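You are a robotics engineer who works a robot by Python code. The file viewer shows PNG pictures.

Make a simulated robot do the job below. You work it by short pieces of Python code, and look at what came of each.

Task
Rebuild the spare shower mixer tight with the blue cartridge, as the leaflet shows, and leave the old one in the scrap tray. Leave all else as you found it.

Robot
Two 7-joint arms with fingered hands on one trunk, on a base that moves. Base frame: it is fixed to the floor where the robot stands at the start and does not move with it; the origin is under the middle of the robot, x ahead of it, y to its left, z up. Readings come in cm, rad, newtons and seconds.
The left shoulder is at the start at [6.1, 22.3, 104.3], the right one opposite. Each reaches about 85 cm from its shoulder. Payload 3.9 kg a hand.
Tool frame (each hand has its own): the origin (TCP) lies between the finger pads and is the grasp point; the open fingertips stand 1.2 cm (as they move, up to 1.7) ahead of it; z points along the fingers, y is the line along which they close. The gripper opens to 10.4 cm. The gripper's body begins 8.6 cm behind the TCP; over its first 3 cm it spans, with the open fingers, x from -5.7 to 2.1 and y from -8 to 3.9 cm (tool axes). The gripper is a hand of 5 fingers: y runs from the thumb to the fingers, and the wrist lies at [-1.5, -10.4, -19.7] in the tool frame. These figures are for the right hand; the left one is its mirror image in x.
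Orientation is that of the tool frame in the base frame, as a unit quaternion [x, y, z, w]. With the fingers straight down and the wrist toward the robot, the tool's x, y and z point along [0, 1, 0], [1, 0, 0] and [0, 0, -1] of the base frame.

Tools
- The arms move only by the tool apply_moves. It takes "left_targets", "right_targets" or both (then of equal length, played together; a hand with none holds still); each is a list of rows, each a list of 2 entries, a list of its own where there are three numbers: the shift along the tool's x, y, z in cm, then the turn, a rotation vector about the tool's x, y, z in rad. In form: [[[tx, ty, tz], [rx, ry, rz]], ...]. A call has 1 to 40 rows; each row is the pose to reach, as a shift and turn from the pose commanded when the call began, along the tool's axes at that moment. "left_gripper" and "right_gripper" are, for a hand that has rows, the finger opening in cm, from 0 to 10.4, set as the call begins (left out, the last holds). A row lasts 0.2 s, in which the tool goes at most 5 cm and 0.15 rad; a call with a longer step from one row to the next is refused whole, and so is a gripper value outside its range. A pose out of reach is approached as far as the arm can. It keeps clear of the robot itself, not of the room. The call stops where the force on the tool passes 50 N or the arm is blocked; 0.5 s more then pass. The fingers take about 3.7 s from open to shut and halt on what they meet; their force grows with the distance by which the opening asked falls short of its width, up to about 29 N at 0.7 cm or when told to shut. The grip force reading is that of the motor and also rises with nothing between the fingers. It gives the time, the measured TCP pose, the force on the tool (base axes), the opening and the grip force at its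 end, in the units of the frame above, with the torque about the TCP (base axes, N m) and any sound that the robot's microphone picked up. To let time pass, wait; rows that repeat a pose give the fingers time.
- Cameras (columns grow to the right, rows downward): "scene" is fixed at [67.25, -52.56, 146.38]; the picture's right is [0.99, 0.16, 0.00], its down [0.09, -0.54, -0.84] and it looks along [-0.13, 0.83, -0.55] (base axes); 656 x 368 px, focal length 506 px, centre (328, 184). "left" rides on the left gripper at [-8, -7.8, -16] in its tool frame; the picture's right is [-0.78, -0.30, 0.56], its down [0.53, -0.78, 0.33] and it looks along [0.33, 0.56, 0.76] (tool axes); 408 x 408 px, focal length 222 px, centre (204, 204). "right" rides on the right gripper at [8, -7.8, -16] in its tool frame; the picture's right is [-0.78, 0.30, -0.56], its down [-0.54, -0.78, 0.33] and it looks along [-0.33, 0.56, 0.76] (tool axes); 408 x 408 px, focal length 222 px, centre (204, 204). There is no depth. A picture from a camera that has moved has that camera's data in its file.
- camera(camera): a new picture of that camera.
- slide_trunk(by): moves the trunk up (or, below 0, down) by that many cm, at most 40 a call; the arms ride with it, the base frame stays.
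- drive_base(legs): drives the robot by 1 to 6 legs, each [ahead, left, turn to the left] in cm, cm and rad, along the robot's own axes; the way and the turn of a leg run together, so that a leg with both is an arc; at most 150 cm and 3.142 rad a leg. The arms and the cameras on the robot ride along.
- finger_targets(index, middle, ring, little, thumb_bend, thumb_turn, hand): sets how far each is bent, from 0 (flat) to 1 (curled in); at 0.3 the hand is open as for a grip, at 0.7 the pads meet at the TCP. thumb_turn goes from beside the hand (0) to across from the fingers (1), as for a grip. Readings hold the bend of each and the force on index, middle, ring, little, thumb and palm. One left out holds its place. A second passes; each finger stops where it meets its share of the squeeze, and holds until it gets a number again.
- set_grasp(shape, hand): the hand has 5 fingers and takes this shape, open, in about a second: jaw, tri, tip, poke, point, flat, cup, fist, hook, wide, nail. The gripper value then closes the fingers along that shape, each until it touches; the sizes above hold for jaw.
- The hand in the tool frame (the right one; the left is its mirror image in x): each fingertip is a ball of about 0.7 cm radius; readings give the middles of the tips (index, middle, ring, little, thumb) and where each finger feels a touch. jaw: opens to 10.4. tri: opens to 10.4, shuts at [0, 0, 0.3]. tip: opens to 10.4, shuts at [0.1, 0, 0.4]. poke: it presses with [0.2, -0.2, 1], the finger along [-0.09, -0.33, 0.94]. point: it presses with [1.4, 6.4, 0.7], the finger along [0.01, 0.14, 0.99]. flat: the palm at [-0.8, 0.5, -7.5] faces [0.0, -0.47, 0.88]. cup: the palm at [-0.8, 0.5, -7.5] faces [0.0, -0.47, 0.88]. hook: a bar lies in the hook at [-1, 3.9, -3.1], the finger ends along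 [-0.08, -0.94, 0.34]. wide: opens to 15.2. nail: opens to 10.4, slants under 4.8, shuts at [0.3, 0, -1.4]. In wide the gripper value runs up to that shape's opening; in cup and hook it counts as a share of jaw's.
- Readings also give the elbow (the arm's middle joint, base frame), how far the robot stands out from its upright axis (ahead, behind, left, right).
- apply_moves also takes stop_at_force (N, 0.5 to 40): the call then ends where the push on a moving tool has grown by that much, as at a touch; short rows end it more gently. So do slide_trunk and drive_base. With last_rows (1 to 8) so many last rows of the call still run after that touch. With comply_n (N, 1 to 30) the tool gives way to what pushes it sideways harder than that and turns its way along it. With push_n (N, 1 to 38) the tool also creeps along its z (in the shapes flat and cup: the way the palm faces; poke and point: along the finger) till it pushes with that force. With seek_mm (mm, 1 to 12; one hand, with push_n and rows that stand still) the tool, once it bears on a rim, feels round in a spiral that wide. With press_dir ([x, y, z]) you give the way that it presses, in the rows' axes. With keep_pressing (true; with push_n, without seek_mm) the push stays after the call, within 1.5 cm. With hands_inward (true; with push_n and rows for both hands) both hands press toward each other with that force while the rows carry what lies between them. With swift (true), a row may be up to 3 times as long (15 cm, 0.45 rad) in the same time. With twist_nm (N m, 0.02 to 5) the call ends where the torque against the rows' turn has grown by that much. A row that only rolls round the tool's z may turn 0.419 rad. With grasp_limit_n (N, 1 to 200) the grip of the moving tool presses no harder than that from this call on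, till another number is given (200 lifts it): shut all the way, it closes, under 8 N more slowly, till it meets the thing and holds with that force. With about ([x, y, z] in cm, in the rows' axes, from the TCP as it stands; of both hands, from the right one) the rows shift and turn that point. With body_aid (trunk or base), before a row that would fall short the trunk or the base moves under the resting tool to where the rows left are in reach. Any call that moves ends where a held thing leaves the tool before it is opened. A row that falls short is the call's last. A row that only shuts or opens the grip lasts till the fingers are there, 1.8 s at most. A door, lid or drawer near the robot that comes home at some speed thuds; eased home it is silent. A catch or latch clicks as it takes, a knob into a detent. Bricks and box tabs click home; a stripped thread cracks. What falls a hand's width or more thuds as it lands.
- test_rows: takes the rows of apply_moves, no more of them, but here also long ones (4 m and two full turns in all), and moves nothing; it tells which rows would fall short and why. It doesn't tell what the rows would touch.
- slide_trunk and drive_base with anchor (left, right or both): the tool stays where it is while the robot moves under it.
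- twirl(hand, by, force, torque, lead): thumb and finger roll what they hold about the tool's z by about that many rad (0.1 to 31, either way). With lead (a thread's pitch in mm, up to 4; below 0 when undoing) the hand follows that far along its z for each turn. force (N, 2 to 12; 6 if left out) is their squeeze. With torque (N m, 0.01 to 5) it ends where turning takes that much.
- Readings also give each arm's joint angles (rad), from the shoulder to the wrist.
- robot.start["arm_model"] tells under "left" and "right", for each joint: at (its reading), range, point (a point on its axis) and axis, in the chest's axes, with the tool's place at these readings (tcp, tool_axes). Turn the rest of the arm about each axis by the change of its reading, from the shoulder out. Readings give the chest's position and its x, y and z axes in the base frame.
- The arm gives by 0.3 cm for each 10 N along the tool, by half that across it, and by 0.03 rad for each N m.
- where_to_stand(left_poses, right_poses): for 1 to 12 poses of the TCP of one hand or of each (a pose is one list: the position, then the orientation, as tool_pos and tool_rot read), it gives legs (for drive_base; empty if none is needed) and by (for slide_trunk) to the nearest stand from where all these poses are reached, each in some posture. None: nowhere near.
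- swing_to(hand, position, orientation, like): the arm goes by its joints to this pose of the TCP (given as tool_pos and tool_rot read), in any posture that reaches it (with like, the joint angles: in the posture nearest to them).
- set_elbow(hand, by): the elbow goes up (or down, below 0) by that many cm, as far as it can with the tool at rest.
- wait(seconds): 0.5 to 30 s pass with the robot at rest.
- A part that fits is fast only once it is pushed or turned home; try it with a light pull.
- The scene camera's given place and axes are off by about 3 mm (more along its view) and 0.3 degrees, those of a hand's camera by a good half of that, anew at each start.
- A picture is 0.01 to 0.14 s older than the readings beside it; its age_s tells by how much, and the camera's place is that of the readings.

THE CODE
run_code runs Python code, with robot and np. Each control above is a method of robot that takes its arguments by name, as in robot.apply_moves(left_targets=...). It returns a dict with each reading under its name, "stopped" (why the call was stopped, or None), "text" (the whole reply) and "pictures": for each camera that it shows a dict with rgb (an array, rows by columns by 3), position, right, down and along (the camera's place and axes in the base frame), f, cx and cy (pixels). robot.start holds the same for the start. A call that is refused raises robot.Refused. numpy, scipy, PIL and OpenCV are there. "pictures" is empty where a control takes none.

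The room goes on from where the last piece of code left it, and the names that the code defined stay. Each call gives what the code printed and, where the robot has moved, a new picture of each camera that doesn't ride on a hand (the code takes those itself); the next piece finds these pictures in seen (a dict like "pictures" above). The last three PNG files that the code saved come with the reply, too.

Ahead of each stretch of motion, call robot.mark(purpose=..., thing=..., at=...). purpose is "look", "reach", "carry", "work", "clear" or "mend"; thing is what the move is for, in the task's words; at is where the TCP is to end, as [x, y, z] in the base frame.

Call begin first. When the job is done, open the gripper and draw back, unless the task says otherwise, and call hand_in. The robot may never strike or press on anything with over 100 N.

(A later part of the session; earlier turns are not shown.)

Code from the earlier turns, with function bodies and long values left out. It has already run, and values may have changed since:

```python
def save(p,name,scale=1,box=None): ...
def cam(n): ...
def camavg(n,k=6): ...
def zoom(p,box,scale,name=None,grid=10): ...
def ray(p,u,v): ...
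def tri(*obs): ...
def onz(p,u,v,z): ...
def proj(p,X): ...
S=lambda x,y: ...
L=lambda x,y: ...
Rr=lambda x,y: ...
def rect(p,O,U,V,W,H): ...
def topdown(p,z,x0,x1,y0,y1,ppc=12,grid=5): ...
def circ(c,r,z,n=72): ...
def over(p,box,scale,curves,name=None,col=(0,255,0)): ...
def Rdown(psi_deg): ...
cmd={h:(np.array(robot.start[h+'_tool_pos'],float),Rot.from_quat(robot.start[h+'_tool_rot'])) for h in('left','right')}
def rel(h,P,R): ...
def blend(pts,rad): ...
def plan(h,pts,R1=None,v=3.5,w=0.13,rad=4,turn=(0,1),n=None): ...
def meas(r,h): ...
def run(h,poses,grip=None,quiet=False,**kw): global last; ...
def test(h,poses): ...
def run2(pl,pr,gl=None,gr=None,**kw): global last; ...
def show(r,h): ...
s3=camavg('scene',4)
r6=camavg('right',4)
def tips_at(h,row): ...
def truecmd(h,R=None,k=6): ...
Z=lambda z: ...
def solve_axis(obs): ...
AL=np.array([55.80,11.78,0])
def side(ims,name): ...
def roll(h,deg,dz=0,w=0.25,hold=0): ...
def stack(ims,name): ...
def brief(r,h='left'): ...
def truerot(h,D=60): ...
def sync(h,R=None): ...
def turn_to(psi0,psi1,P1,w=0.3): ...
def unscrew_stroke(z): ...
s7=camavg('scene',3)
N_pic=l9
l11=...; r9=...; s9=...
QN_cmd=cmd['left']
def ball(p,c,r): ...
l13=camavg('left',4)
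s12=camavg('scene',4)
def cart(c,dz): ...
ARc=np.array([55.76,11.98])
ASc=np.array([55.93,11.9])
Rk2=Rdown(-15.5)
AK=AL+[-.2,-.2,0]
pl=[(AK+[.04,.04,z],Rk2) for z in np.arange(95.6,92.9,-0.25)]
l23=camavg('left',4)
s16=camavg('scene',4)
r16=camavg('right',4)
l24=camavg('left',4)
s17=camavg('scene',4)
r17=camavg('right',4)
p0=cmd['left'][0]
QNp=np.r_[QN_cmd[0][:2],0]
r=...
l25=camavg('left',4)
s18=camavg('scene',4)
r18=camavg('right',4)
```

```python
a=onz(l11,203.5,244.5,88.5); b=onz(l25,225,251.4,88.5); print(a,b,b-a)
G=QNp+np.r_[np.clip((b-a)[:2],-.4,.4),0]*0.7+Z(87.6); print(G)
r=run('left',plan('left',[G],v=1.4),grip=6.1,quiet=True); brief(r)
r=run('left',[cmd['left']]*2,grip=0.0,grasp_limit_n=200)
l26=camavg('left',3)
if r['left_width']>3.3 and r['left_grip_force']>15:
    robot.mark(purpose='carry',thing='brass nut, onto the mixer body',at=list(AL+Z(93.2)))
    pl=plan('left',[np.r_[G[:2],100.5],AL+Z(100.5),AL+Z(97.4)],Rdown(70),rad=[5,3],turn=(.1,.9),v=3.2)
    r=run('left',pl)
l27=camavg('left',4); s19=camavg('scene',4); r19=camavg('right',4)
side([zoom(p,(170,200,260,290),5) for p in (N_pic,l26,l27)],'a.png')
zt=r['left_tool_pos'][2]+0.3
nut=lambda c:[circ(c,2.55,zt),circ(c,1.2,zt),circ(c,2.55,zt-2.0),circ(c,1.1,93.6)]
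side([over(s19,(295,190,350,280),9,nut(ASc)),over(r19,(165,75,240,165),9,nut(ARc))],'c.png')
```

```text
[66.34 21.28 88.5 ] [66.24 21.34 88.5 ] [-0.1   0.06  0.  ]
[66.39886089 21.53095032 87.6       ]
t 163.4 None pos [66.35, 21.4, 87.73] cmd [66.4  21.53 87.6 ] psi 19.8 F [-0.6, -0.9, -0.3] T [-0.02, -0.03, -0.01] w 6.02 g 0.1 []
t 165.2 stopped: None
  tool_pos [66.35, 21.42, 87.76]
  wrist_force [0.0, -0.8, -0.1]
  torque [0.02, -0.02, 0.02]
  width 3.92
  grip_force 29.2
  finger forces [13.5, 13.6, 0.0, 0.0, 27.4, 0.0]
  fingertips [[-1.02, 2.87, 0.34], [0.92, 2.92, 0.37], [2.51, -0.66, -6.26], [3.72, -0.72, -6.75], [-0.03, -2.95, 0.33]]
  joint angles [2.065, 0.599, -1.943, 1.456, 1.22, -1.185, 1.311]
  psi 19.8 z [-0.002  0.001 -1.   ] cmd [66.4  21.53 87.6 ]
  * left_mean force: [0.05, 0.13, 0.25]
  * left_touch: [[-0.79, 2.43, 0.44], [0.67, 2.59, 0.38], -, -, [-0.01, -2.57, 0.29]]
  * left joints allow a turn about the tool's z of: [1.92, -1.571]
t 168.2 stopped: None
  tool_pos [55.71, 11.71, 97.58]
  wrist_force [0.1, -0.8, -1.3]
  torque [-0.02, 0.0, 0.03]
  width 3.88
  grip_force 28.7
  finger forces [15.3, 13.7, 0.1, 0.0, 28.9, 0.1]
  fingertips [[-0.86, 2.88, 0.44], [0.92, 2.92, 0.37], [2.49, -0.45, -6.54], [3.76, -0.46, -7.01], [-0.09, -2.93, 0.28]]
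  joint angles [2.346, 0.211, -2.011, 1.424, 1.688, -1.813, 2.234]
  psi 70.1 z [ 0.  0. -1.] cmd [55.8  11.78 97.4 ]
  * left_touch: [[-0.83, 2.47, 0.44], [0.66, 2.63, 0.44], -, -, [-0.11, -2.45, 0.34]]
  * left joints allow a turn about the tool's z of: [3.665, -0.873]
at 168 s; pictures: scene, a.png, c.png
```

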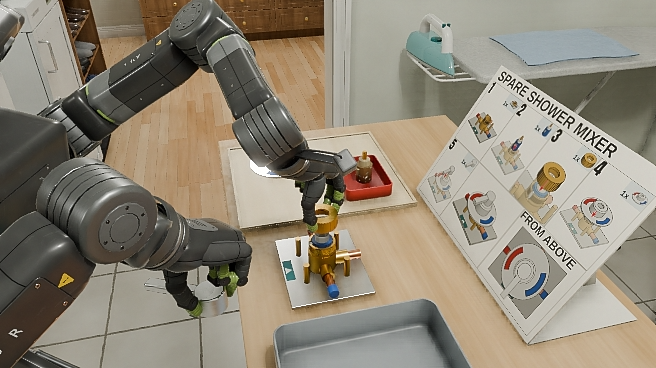

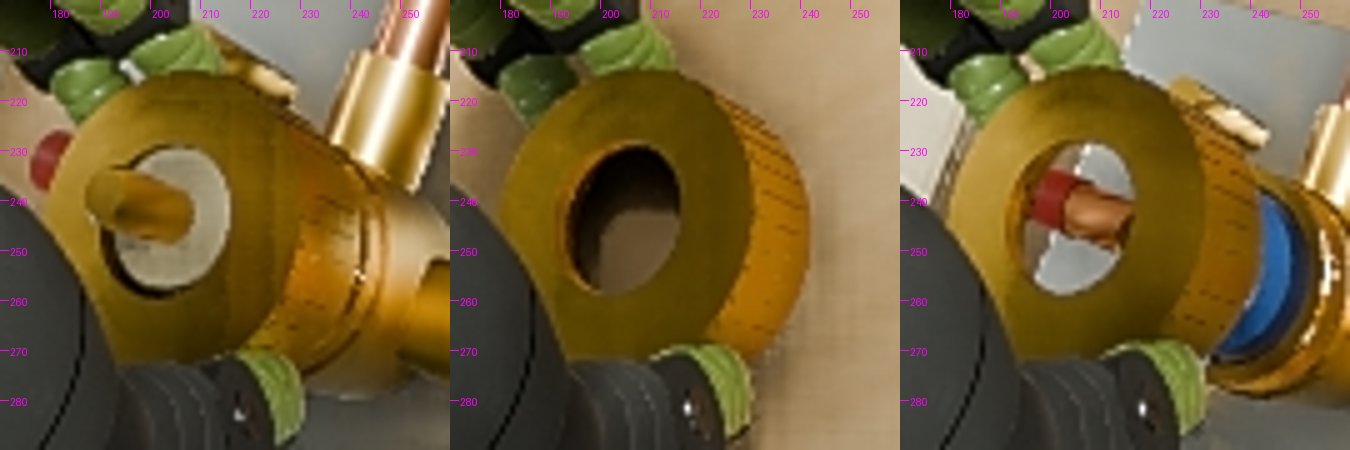

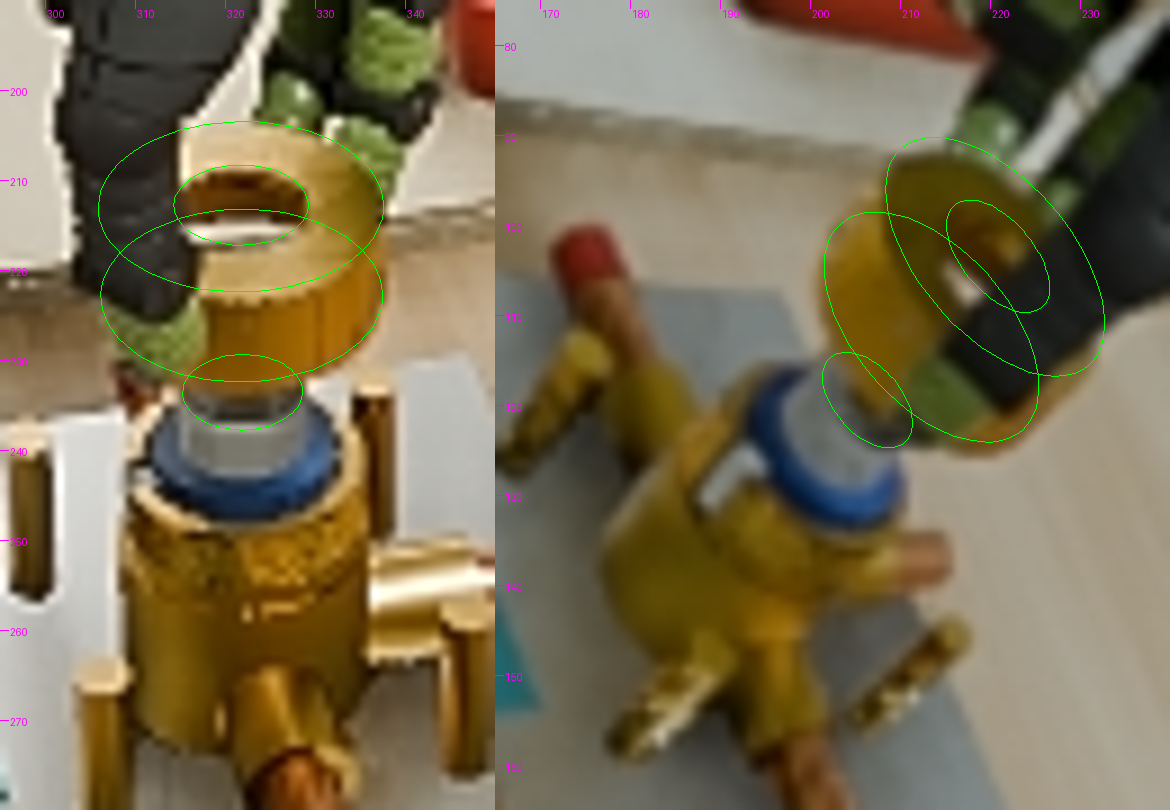

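```python
AN=AL+[0,0.04,0]
pl=[(AN+Z(z),Rdown(70)) for z in [97,96.5,96,95.5,95.1,94.8]+list(np.arange(94.55,92.4,-0.25))]
r=run('left',pl,stop_at_force=3.5)
if r['stopped']: sync('left',Rdown(70))
l28=camavg('left',4); s20=camavg('scene',4); r20=camavg('right',4)
side([zoom(p,(170,200,260,290),7) for p in (N_pic,l28)],'a.png')
side([zoom(s7,(295,205,350,275),9),zoom(s20,(295,205,350,275),9)],'c.png'); print(cmd['left'][0])
```

```text
t 171.7 stopped: stopped in row 15 (left hand): the force on the tool changed by as much as was asked; the commanded pose now lies on the row's line, as far along as the tool got
  tool_pos [55.71, 11.77, 93.26]
  wrist_force [-0.4, 0.3, 0.8]
  torque [-0.01, 0.04, 0.04]
  width 3.86
  grip_force 28.7
  finger forces [15.7, 14.2, 0.0, 0.0, 28.6, 0.1]
  fingertips [[-0.86, 2.88, 0.44], [0.79, 2.99, 0.39], [2.49, -0.45, -6.54], [3.76, -0.46, -7.01], [-0.01, -3.01, 0.34]]
  joint angles [2.276, 0.218, -2.028, 1.475, 1.644, -1.768, 2.306]
  psi 70.2 z [ 0.003  0.004 -1.   ] cmd [55.71 11.77 93.26]
  * left_touch: [[-0.81, 2.49, 0.46], [0.75, 2.61, 0.34], -, -, [-0.1, -2.53, 0.26]]
  * left joints allow a turn about the tool's z of: [3.84, -1.222]
  * stopped in row 15 (left hand): the force on the tool changed by as much as was asked; the commanded pose now lies on the row's line, as far along as the tool got
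[55.85757015 11.82236318 93.16171292]
at 172 s; pictures: scene, a.png, c.png
```

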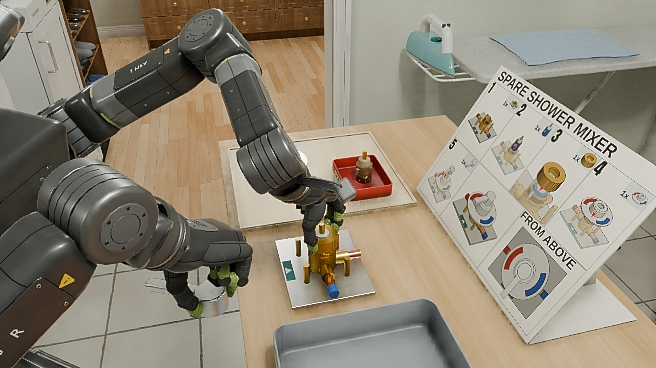

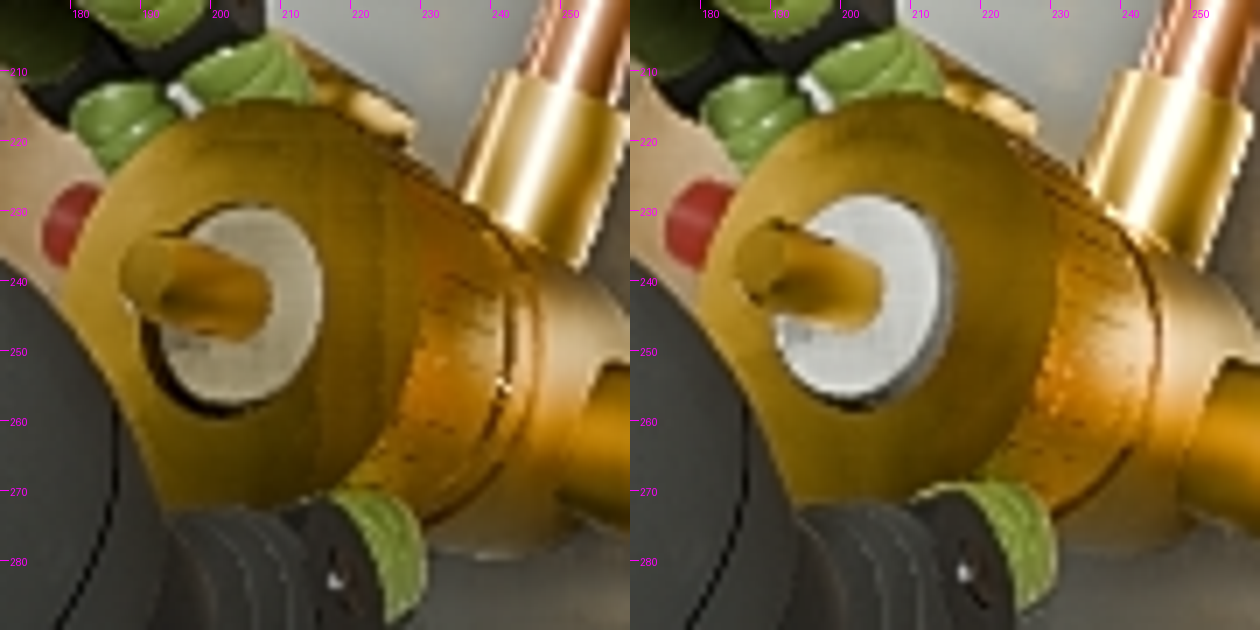

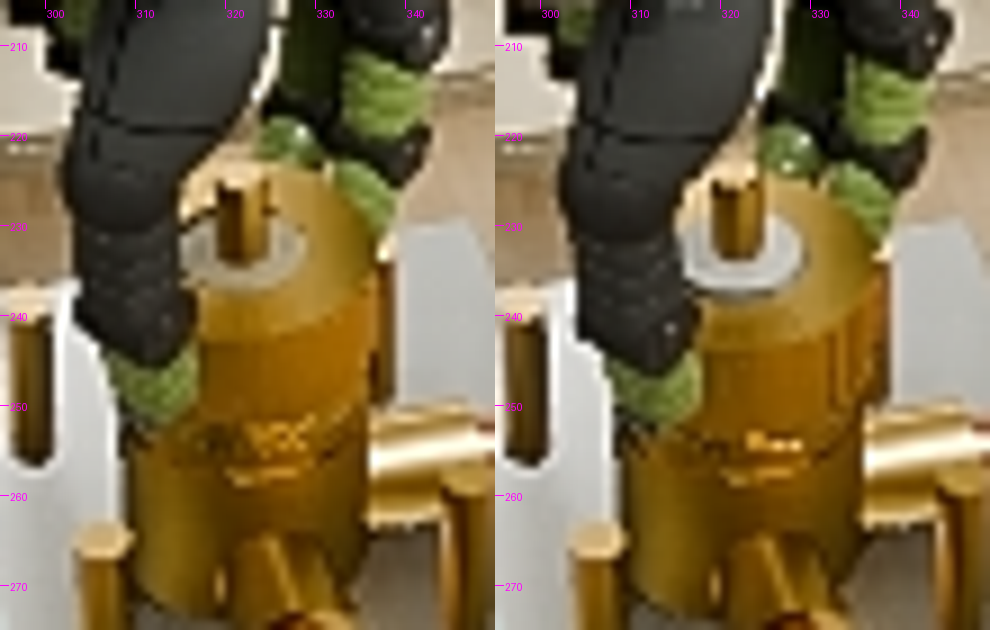

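```python
robot.mark(purpose='work',thing='screw the brass nut on',at=list(AL+Z(92.5)))
def psi_of(R):
    M=R.as_matrix(); return float(np.degrees(np.arctan2(M[1,1],M[0,1])))
def screw(tw=0.35):
    pl=turn_to(70,-110,AL+Z(cmd['left'][0][2]),w=0.28)
    r=run('left',pl,push_n=3.5,twist_nm=tw,quiet=True)
    if r['stopped']: sync('left')
    else: cmd['left']=(truecmd('left',Rdown(-110),3),Rdown(-110))
    brief(r); return r
def regrip(z):
    r=run('left',[cmd['left']],grip=6.2,quiet=True)
    if r['left_width']<5.6: r=run('left',[cmd['left']]*2,quiet=True)
    r=run('left',turn_to(psi_of(cmd['left'][1]),70,AL+Z(z),w=0.33),quiet=True); brief(r)
    p=camavg('left',2)
    r=run('left',[cmd['left']],grip=0,quiet=True); brief(r); return p
r=screw(); on=1; pics=[]
if not r['stopped']:
    pics.append(regrip(93.05)); r=screw(); on+=1
l29=camavg('left',3); s21=camavg('scene',3); r21=camavg('right',3)
side([zoom(p,(170,200,260,290),7) for p in pics+[l29]],'a.png'); side([zoom(r6,(175,100,225,155),9),zoom(r21,(175,100,225,155),9)],'b.png'); zoom(r21,(85,200,235,285),6,'c.png')
```

```text
t 175.2 None pos [55.75, 11.91, 93.03] cmd [55.76 11.74 92.92] psi -110.3 F [-1.3, 2.2, 2.5] T [0.08, -0.03, 0.04] w 3.83 g 29.0 []
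t 180.3 None pos [55.95, 11.82, 93.22] cmd [55.8  11.78 93.05] psi 70.2 F [-0.8, 0.3, -1.5] T [0.01, -0.01, 0.02] w 6.24 g 0.0 []
t 181.8 None pos [55.95, 11.85, 93.19] cmd [55.8  11.78 93.05] psi 70.1 F [0.43, 0.47, -0.09] T [-0.04, 0.05, -0.01] w 3.96 g 28.7 []
t 185.3 None pos [55.69, 11.82, 93.04] cmd [55.83 11.78 92.81] psi -109.9 F [-3.7, 1.8, 2.0] T [0.05, -0.01, 0.04] w 3.79 g 29.4 []
at 185 s; pictures: scene, a.png, b.png, c.png
```

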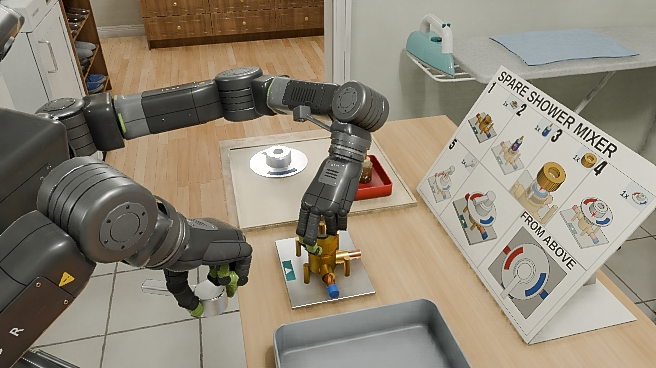

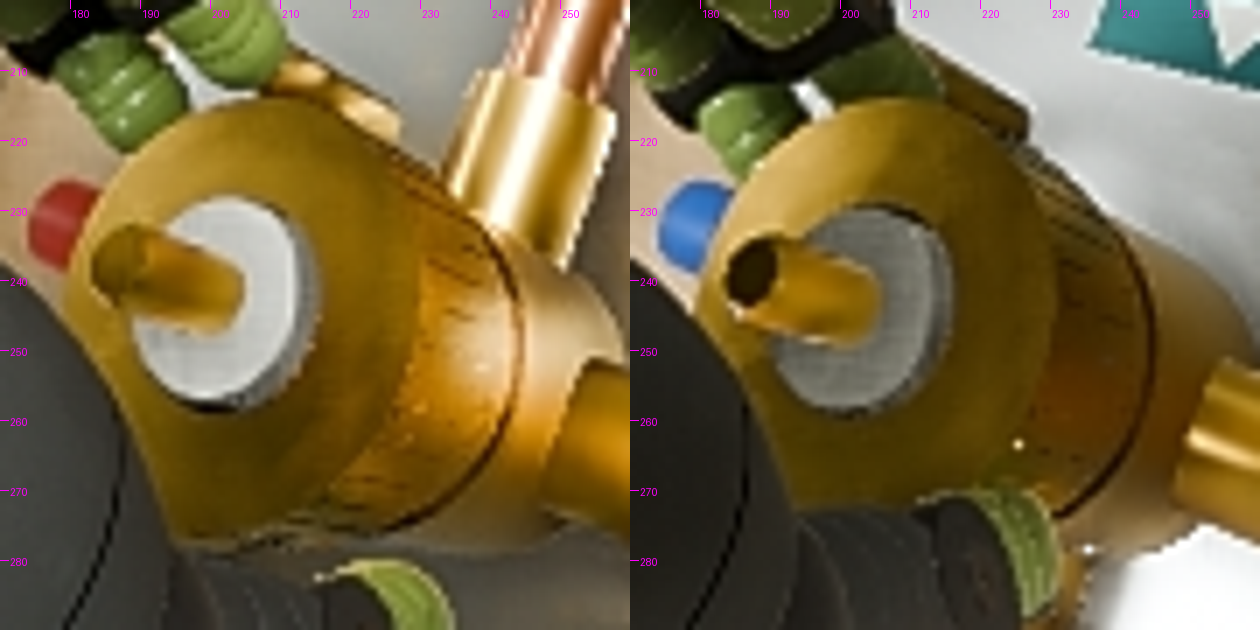

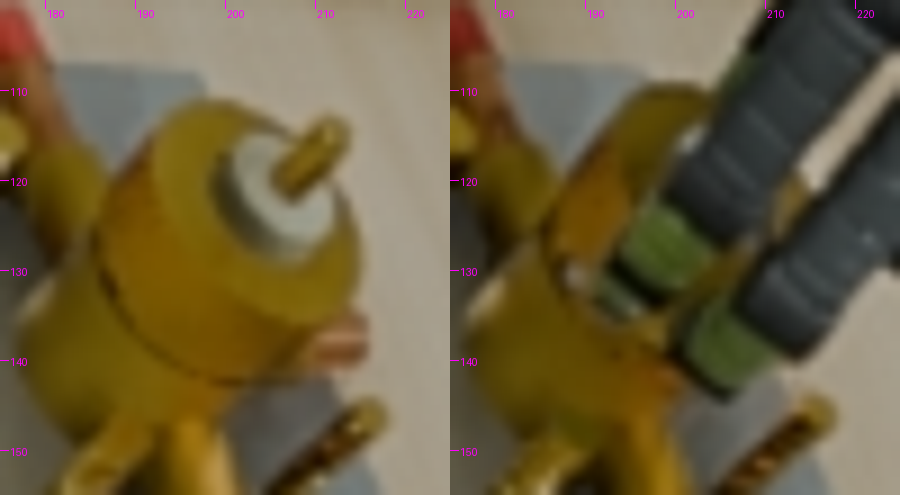

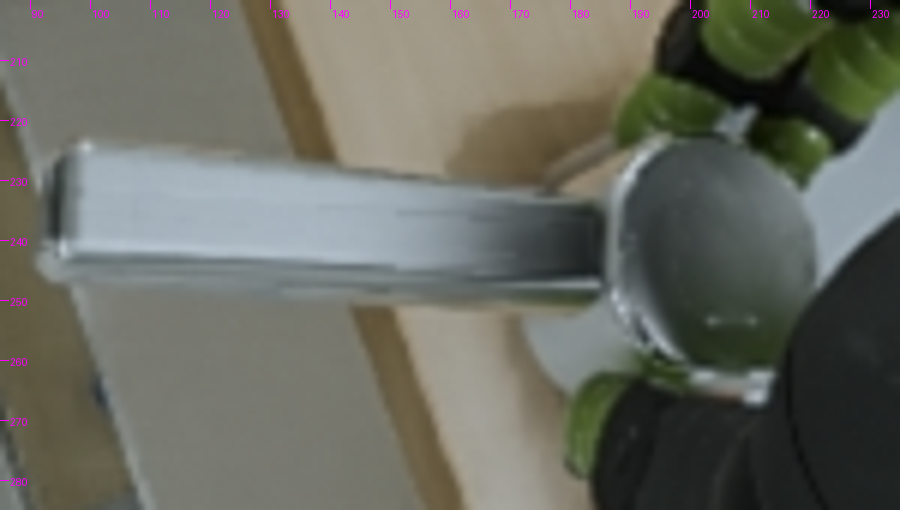

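```python
while on<7:
    pics.append(regrip(93.05-0.075*(on-1))); r=screw(0.3); on+=1
    if r['stopped'] or 'heard' in r['text']: break
print(on)
l29=camavg('left',3); s21=camavg('scene',3); r21=camavg('right',3)
side([zoom(p,(175,205,255,285),5) for p in [pics[0],pics[-1],l29]],'a.png'); side([zoom(r6,(175,100,225,155),9),zoom(r21,(175,100,225,155),9)],'b.png'); zoom(r21,(85,200,235,285),6,'c.png')
```

```text
t 190.9 None pos [55.98, 11.69, 93.01] cmd [55.8  11.78 92.98] psi 70.0 F [-0.8, -0.3, 0.6] T [0.02, 0.0, 0.03] w 6.23 g 0.1 []
t 192.5 None pos [55.94, 11.71, 92.98] cmd [55.8  11.78 92.98] psi 70.0 F [0.2, 0.47, -0.22] T [-0.01, -0.02, 0.03] w 3.83 g 28.9 []
t 196.0 None pos [55.71, 11.83, 92.88] cmd [55.81 11.77 92.72] psi -110.3 F [-2.4, 2.0, 3.0] T [-0.09, 0.08, 0.08] w 3.78 g 29.6 []
t 200.7 None pos [55.77, 11.65, 92.96] cmd [55.8  11.78 92.9 ] psi 70.1 F [0.4, 0.1, 0.3] T [0.03, -0.05, 0.02] w 6.28 g 0.0 []
t 202.3 None pos [55.77, 11.65, 92.91] cmd [55.8  11.78 92.9 ] psi 70.0 F [0.13, 0.5, 0.16] T [-0.02, 0.0, 0.01] w 3.86 g 29.1 []
t 205.6 None pos [55.81, 11.72, 92.89] cmd [55.84 11.8  92.68] psi -109.7 F [-0.8, 2.2, 4.1] T [0.09, 0.01, 0.01] w 3.79 g 28.6 []
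t 211.2 None pos [55.81, 11.7, 92.69] cmd [55.8  11.78 92.82] psi 69.9 F [0.3, -0.2, 0.2] T [0.0, 0.03, -0.02] w 6.43 g 0.0 []
t 213.0 None pos [55.83, 11.74, 92.66] cmd [55.8  11.78 92.82] psi 69.7 F [0.51, 0.86, 0.13] T [0.01, -0.01, 0.06] w 3.85 g 20.1 []
t 216.4 None pos [55.78, 11.78, 92.72] cmd [55.73 11.76 92.37] psi -110.0 F [-0.7, 1.7, 4.5] T [0.11, -0.04, 0.06] w 3.84 g 29.5 []
t 221.8 None pos [55.75, 11.69, 92.8] cmd [55.8  11.78 92.75] psi 70.2 F [-0.3, -0.7, 0.7] T [0.01, -0.01, 0.03] w 6.22 g 0.0 []
t 223.3 None pos [55.72, 11.69, 92.76] cmd [55.8  11.78 92.75] psi 70.1 F [0.07, 0.26, -0.19] T [0.0, -0.04, 0.02] w 3.8 g 29.0 []
t 226.9 None pos [55.74, 11.78, 92.69] cmd [55.8  11.81 92.58] psi -110.1 F [0.9, 2.5, 3.8] T [0.0, -0.03, 0.05] w 3.78 g 28.8 []
t 232.4 None pos [55.82, 11.85, 92.62] cmd [55.8  11.78 92.68] psi 69.9 F [0.3, 0.3, 0.2] T [-0.02, 0.02, 0.0] w 6.16 g 0.0 []
t 233.9 None pos [55.82, 11.66, 92.6] cmd [55.8  11.78 92.68] psi 69.7 F [0.31, 0.64, 0.26] T [-0.02, -0.01, -0.03] w 3.96 g 29.0 []
t 237.3 None pos [55.78, 11.93, 92.53] cmd [55.81 11.79 92.36] psi -109.9 F [-1.3, 3.2, 3.9] T [0.08, 0.0, 0.0] w 3.71 g 29.2 []
7
at 237 s; pictures: scene, a.png, b.png, c.png
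```

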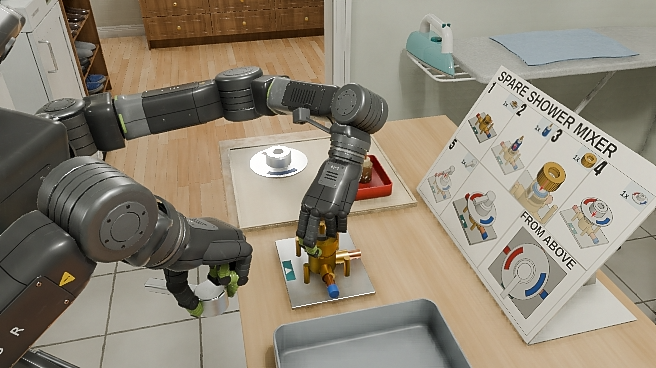

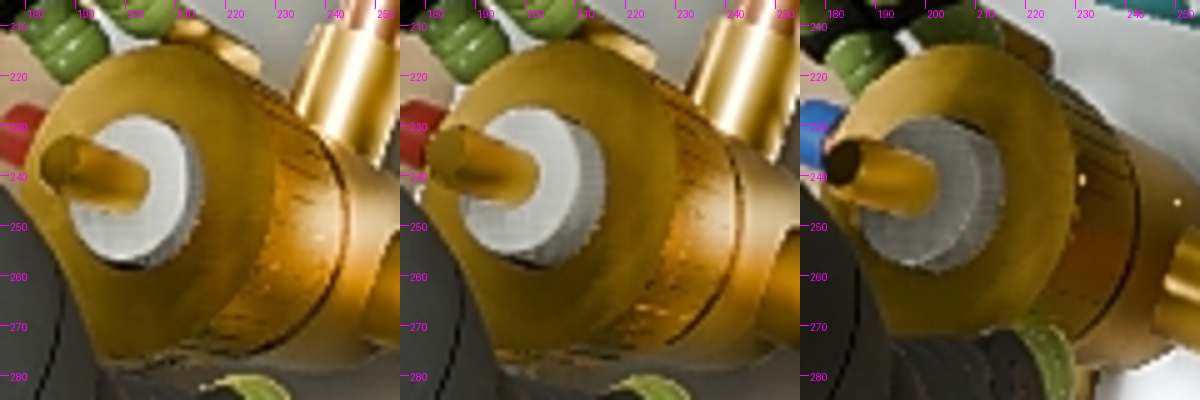

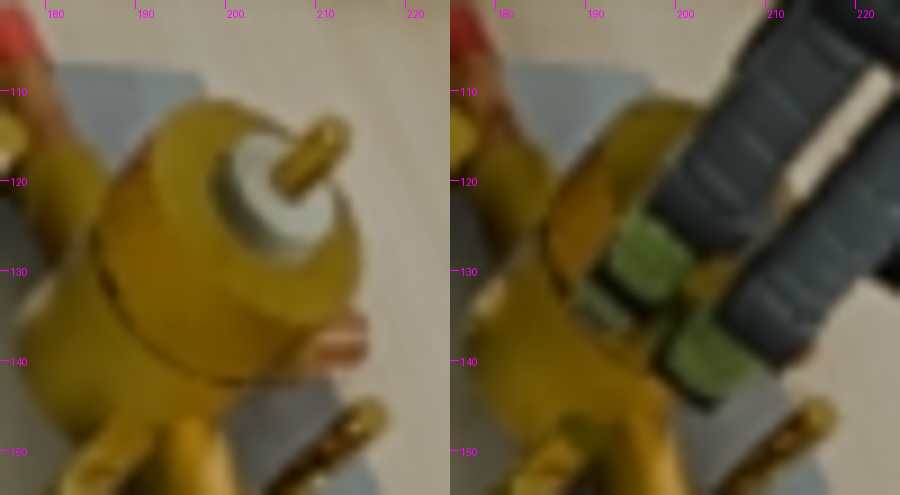

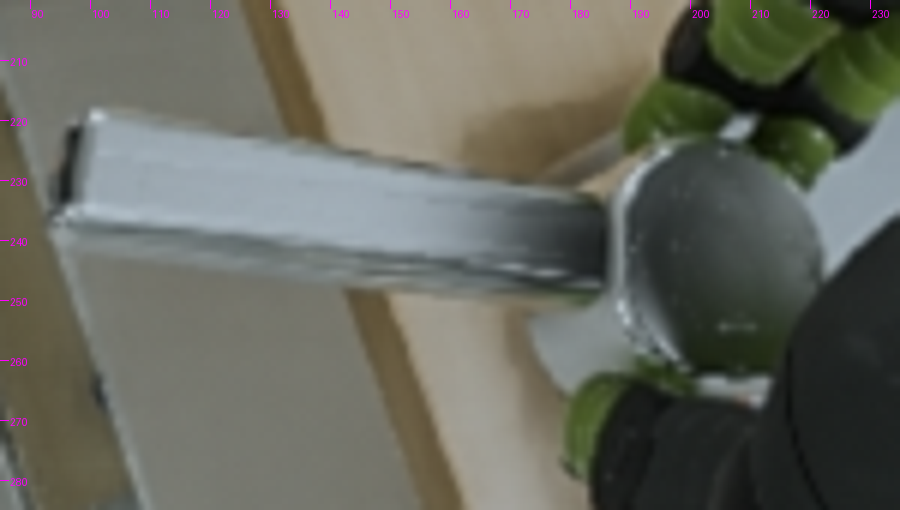

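```python
pics.append(regrip(92.6))
pl=[(AL+Z(92.6-0.12*i/36),Rdown(70-5*i)) for i in range(1,37)]
r=run('left',pl,twist_nm=0.35); on+=1
if r['stopped']: sync('left'); print(psi_of(cmd['left'][1]),cmd['left'][0])
l30=camavg('left',3); s22=camavg('scene',3); r22=camavg('right',3)
zoom(l30,(160,180,290,320),6,'a.png'); side([zoom(p,(265,200,385,315),5) for p in(s3,s22)],'b.png')
```

```text
t 242.7 None pos [55.85, 11.68, 92.55] cmd [55.8  11.78 92.6 ] psi 70.2 F [-0.4, -0.2, 0.3] T [0.0, 0.01, 0.03] w 6.18 g 0.2 []
t 244.3 None pos [55.81, 11.68, 92.56] cmd [55.8  11.78 92.6 ] psi 70.1 F [0.14, 0.37, 0.14] T [-0.05, 0.0, 0.07] w 3.9 g 29.3 []
t 251.9 stopped: None
  tool_pos [55.67, 11.95, 92.43]
  wrist_force [-0.4, 1.6, 0.2]
  torque [0.04, 0.0, 0.0]
  width 3.76
  grip_force 29.2
  finger forces [14.7, 13.2, 0.0, 0.0, 29.4, 0.1]
  fingertips [[-1.01, 2.77, 0.43], [0.94, 2.92, 0.41], [2.5, -0.39, -6.49], [3.66, -0.49, -7.09], [-0.1, -2.96, 0.27]]
  joint angles [1.885, 0.536, -1.513, 1.164, 2.238, -1.524, -1.246]
  psi -109.8 z [ 0.002  0.002 -1.   ] cmd [55.8  11.78 92.48]
  * left_touch: [[-0.8, 2.42, 0.39], [0.71, 2.5, 0.41], -, -, [-0.01, -2.49, 0.27]]
  * left joints allow a turn about the tool's z of: [0.873, -4.363]
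at 252 s; pictures: scene, a.png, b.png
```

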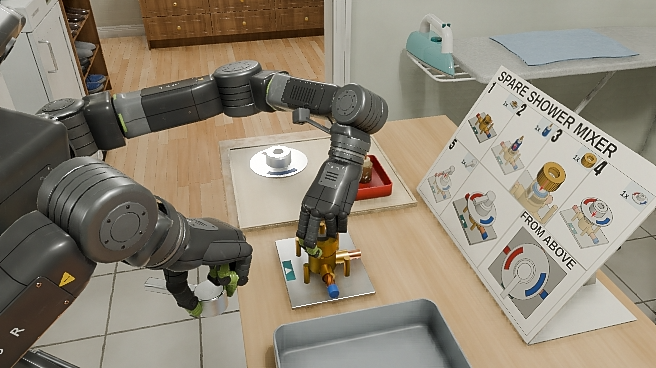

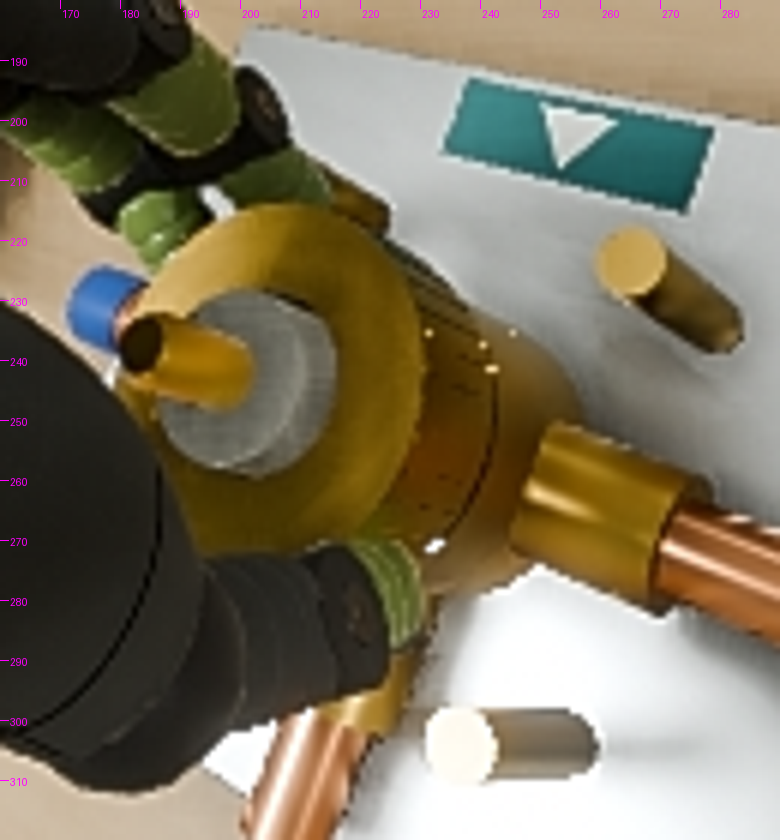

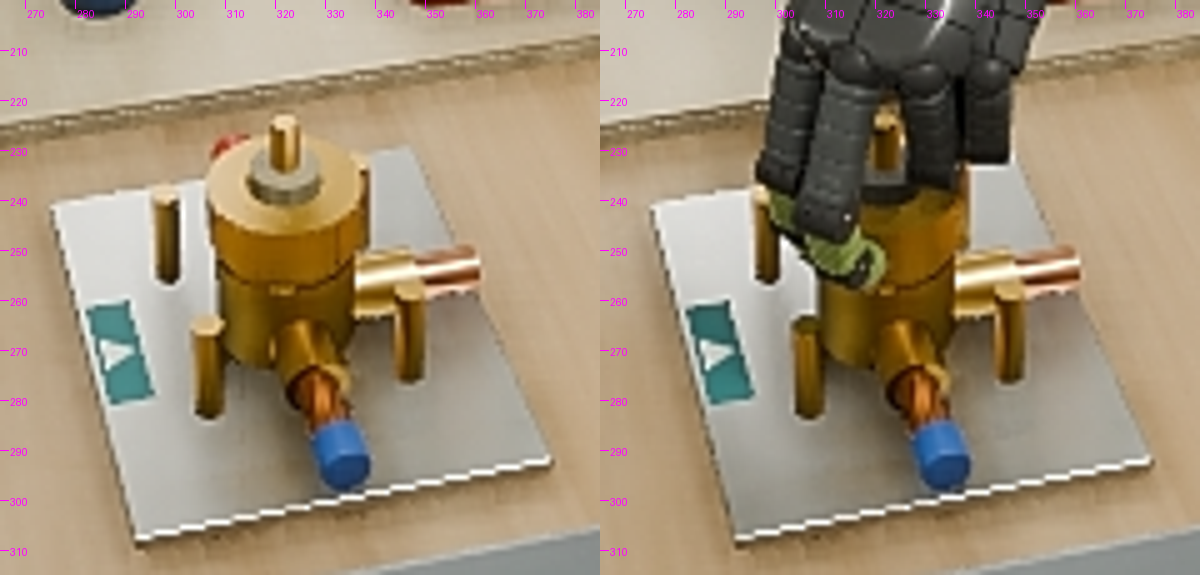

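```python
r=run('left',[cmd['left']],grip=6.2,quiet=True)
if r['left_width']<5.6: r=run('left',[cmd['left']]*2,quiet=True)
r=run('left',turn_to(-110,30,AL+Z(92.55),w=0.33),quiet=True); brief(r)
r=run('left',[cmd['left']],grip=0,quiet=True); brief(r)
l31a=camavg('left',3)
pl=[(AL+Z(92.55-0.1*i/35),Rdown(30-4*i)) for i in range(1,36)]
r=run('left',pl,twist_nm=0.35); on+=1
if r['stopped']: sync('left'); print(psi_of(cmd['left'][1]),cmd['left'][0])
l31=camavg('left',3); s22=camavg('scene',3); r22=camavg('right',3)
side([zoom(p,(160,180,290,320),5) for p in(l31a,l31)],'a.png'); side([zoom(p,(265,200,385,315),5) for p in(s3,s22)],'b.png')
```

```text
t 255.9 None pos [55.87, 11.75, 92.6] cmd [55.8  11.78 92.55] psi 30.4 F [0.5, 0.0, 0.4] T [0.01, -0.02, 0.03] w 6.26 g 0.1 []
t 257.4 None pos [55.85, 11.74, 92.55] cmd [55.8  11.78 92.55] psi 30.3 F [0.32, 0.16, 0.07] T [-0.05, 0.04, 0.04] w 3.88 g 29.3 []
t 261.4 stopped: stopped in row 14 (left hand): the torque grew by the amount asked; the commanded pose is now the measured one
  tool_pos [55.89, 11.77, 92.66]
  wrist_force [-0.3, 1.0, 0.6]
  torque [0.03, -0.05, 0.33]
  width 3.79
  grip_force 28.9
  finger forces [13.3, 17.3, 0.0, 0.0, 30.0, 0.0]
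  fingertips [[-0.9, 2.84, 0.36], [0.93, 2.84, 0.44], [2.56, -0.39, -6.52], [3.71, -0.52, -6.97], [-0.2, -3.07, 0.31]]
  joint angles [2.227, 0.703, -1.902, 1.845, 1.415, -1.014, 0.904]
  psi -18.7 z [-0.006  0.001 -1.   ] cmd [55.89 11.77 92.66]
  * left_touch: [[-0.81, 2.4, 0.42], [0.81, 2.46, 0.36], -, -, [-0.21, -2.56, 0.36]]
  * left joints allow a turn about the tool's z of: [2.443, -2.793]
  * stopped in row 14 (left hand): the torque grew by the amount asked; the commanded pose is now the measured one
-19.57345999565544 [55.80219006 11.76591915 92.53831522]
at 261 s; pictures: scene, a.png, b.png
```

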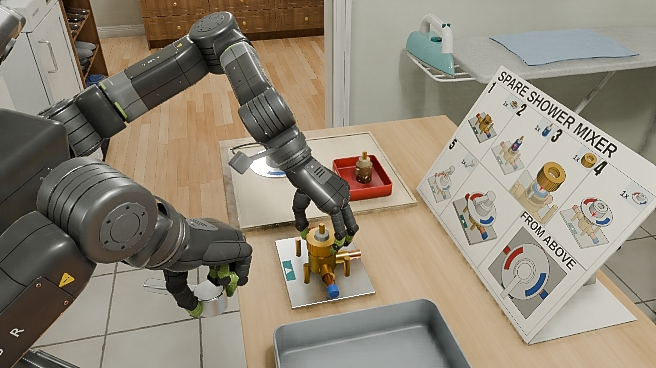

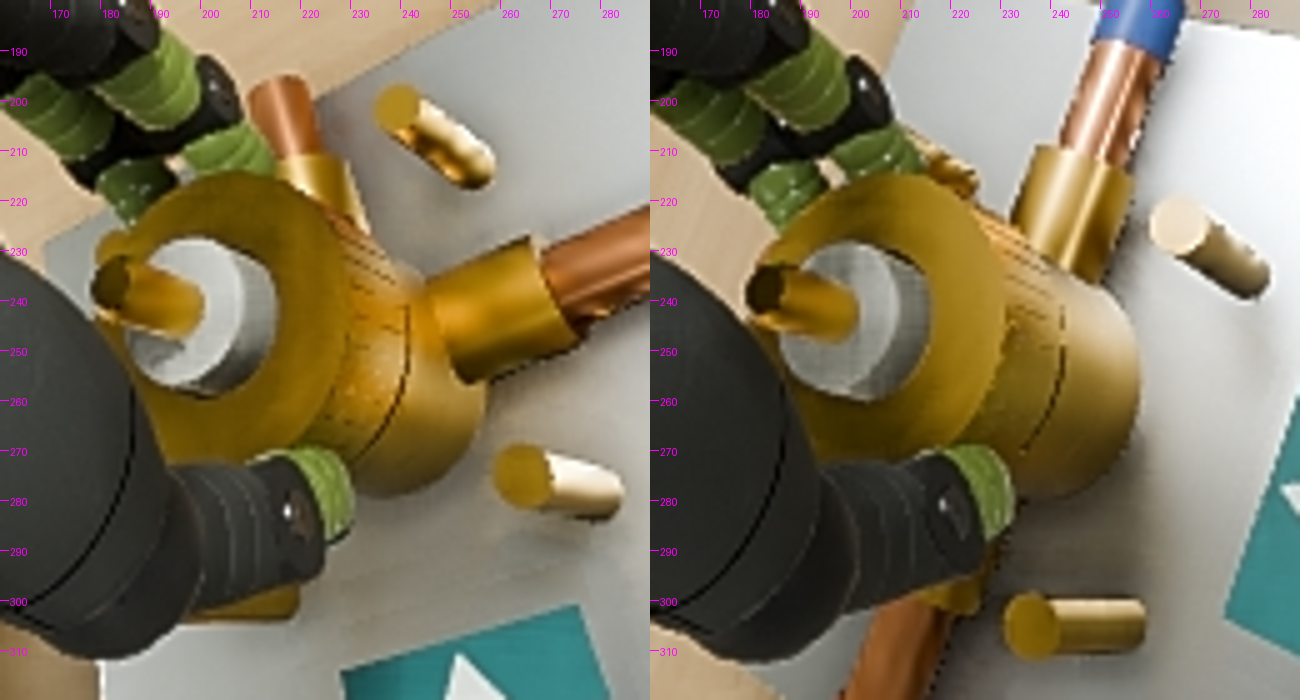

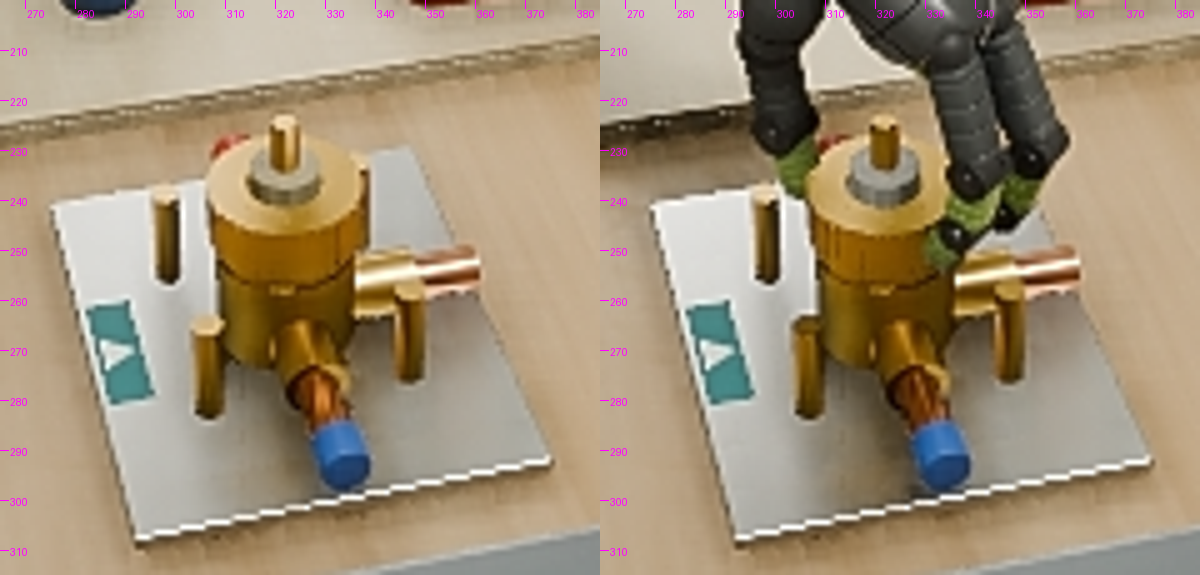

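```python
robot.mark(purpose='work',thing='tighten the brass nut',at=list(AL+Z(92.5)))
ps=psi_of(cmd['left'][1]); p0=cmd['left'][0]
pl=[(p0,Rdown(ps-1.0*i)) for i in range(1,21)]
r=run('left',pl,twist_nm=0.35)
if r['stopped']: sync('left'); print(psi_of(cmd['left'][1]),cmd['left'][0])
l32=camavg('left',3); s23=camavg('scene',3)
side([zoom(p,(180,205,260,290),8) for p in(l31,l32)],'a.png'); side([zoom(p,(265,200,385,315),5) for p in(s22,s23)],'b.png')
```

```text
t 268.6 stopped: stopped in row 20 (left hand): the torque grew by the amount asked; the commanded pose is now the measured one
  tool_pos [55.91, 12.0, 92.54]
  wrist_force [-1.6, 0.5, 0.2]
  torque [-0.01, -0.03, 0.53]
  width 3.74
  grip_force 29.2
  finger forces [14.4, 17.6, 0.0, 0.1, 30.8, 0.1]
  fingertips [[-0.9, 2.84, 0.36], [0.93, 2.84, 0.44], [2.56, -0.39, -6.52], [3.71, -0.52, -6.97], [0.0, -3.06, 0.32]]
  joint angles [2.152, 0.759, -1.827, 1.784, 1.587, -0.932, 0.456]
  psi -35.6 z [-0.001 -0.007 -1.   ] cmd [55.91 12.   92.54]
  * left_touch: [[-0.89, 2.49, 0.4], [0.7, 2.43, 0.43], -, -, [0.1, -2.62, 0.32]]
  * left joints allow a turn about the tool's z of: [2.094, -3.142]
  * stopped in row 20 (left hand): the torque grew by the amount asked; the commanded pose is now the measured one
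-36.78748802368558 [55.86819611 11.89119066 92.52982231]
at 269 s; pictures: scene, a.png, b.png
```

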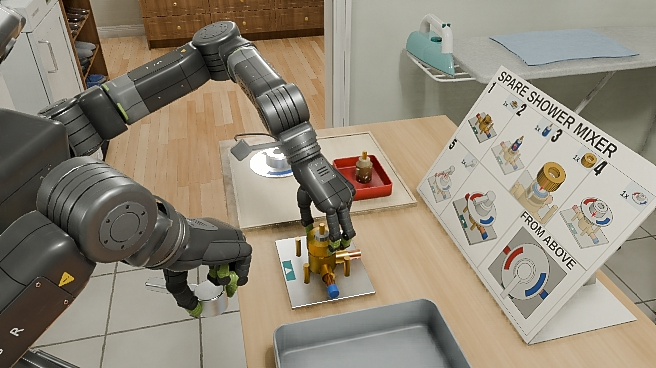

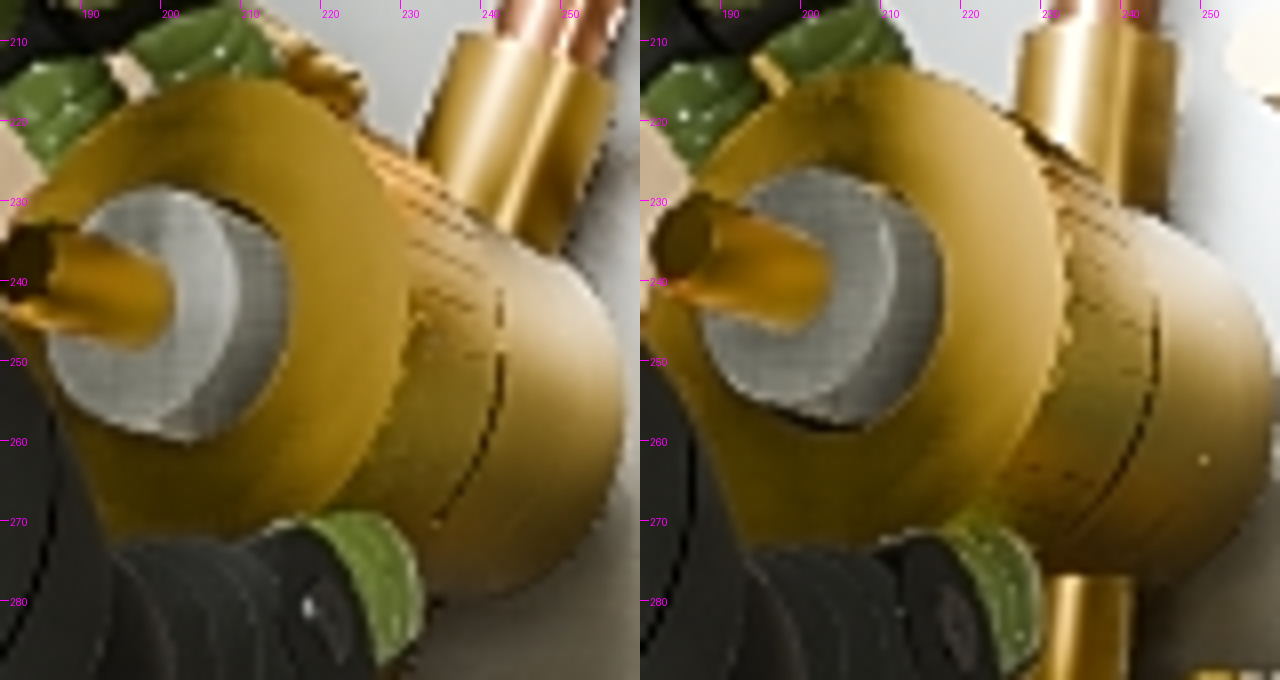

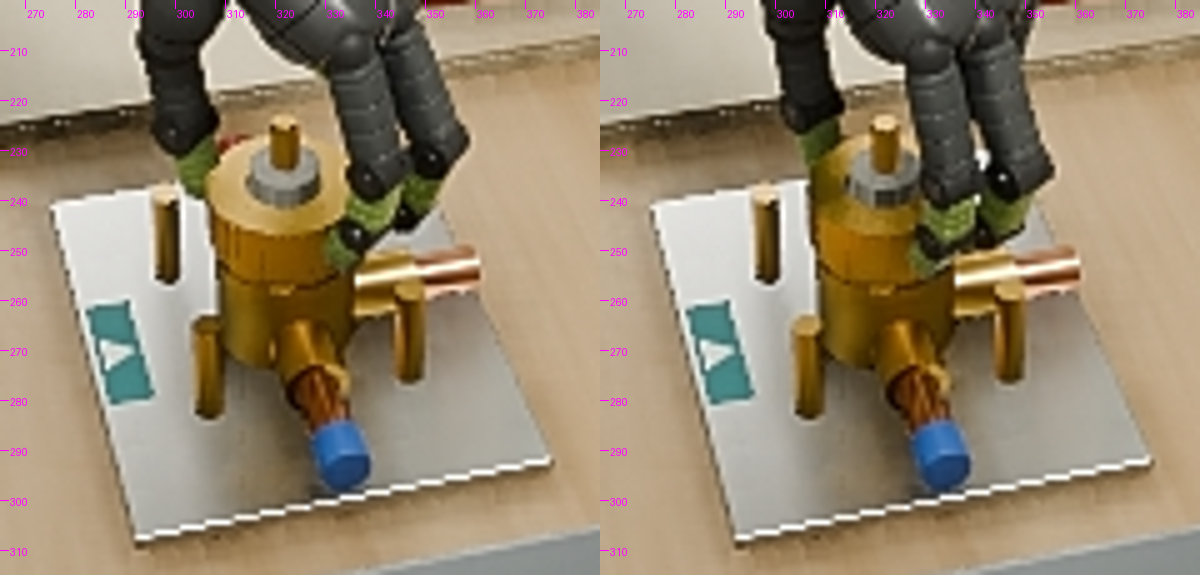

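```python
ps=psi_of(cmd['left'][1]); p0=cmd['left'][0]
pl=[(p0,Rdown(ps-1.5*i)) for i in range(1,10)]
r=run('left',pl,twist_nm=0.36)
if r['stopped']: sync('left')
print(psi_of(cmd['left'][1]),cmd['left'][0])
l33=camavg('left',3); s24=camavg('scene',3)
side([zoom(p,(180,205,260,290),8) for p in(l32,l33)],'a.png'); side([zoom(p,(240,130,385,315),4) for p in(s18,s24)],'b.png')
```

```text
t 270.8 stopped: None
  tool_pos [56.26, 12.42, 92.57]
  wrist_force [8.8, 5.6, 0.9]
  torque [0.06, 0.01, -0.18]
  width 3.47
  grip_force 29.2
  finger forces [17.9, 9.2, 0.0, 0.1, 28.9, 0.0]
  fingertips [[-0.95, 2.9, 0.36], [0.76, 2.27, 0.29], [2.56, -0.39, -6.52], [3.71, -0.52, -6.97], [0.53, -2.6, 0.21]]
  joint angles [2.079, 0.766, -1.74, 1.689, 1.775, -0.956, 0.035]
  psi -50.1 z [ 0.006  0.006 -1.   ] cmd [55.87 11.89 92.53]
  * left_touch: [[-0.88, 2.48, 0.39], [0.58, 1.96, 0.49], -, -, [0.32, -2.16, 0.22]]
  * left joints allow a turn about the tool's z of: [1.745, -3.316]
-50.28748802368558 [55.86819611 11.89119066 92.52982231]
at 271 s; pictures: scene, a.png, b.png
```

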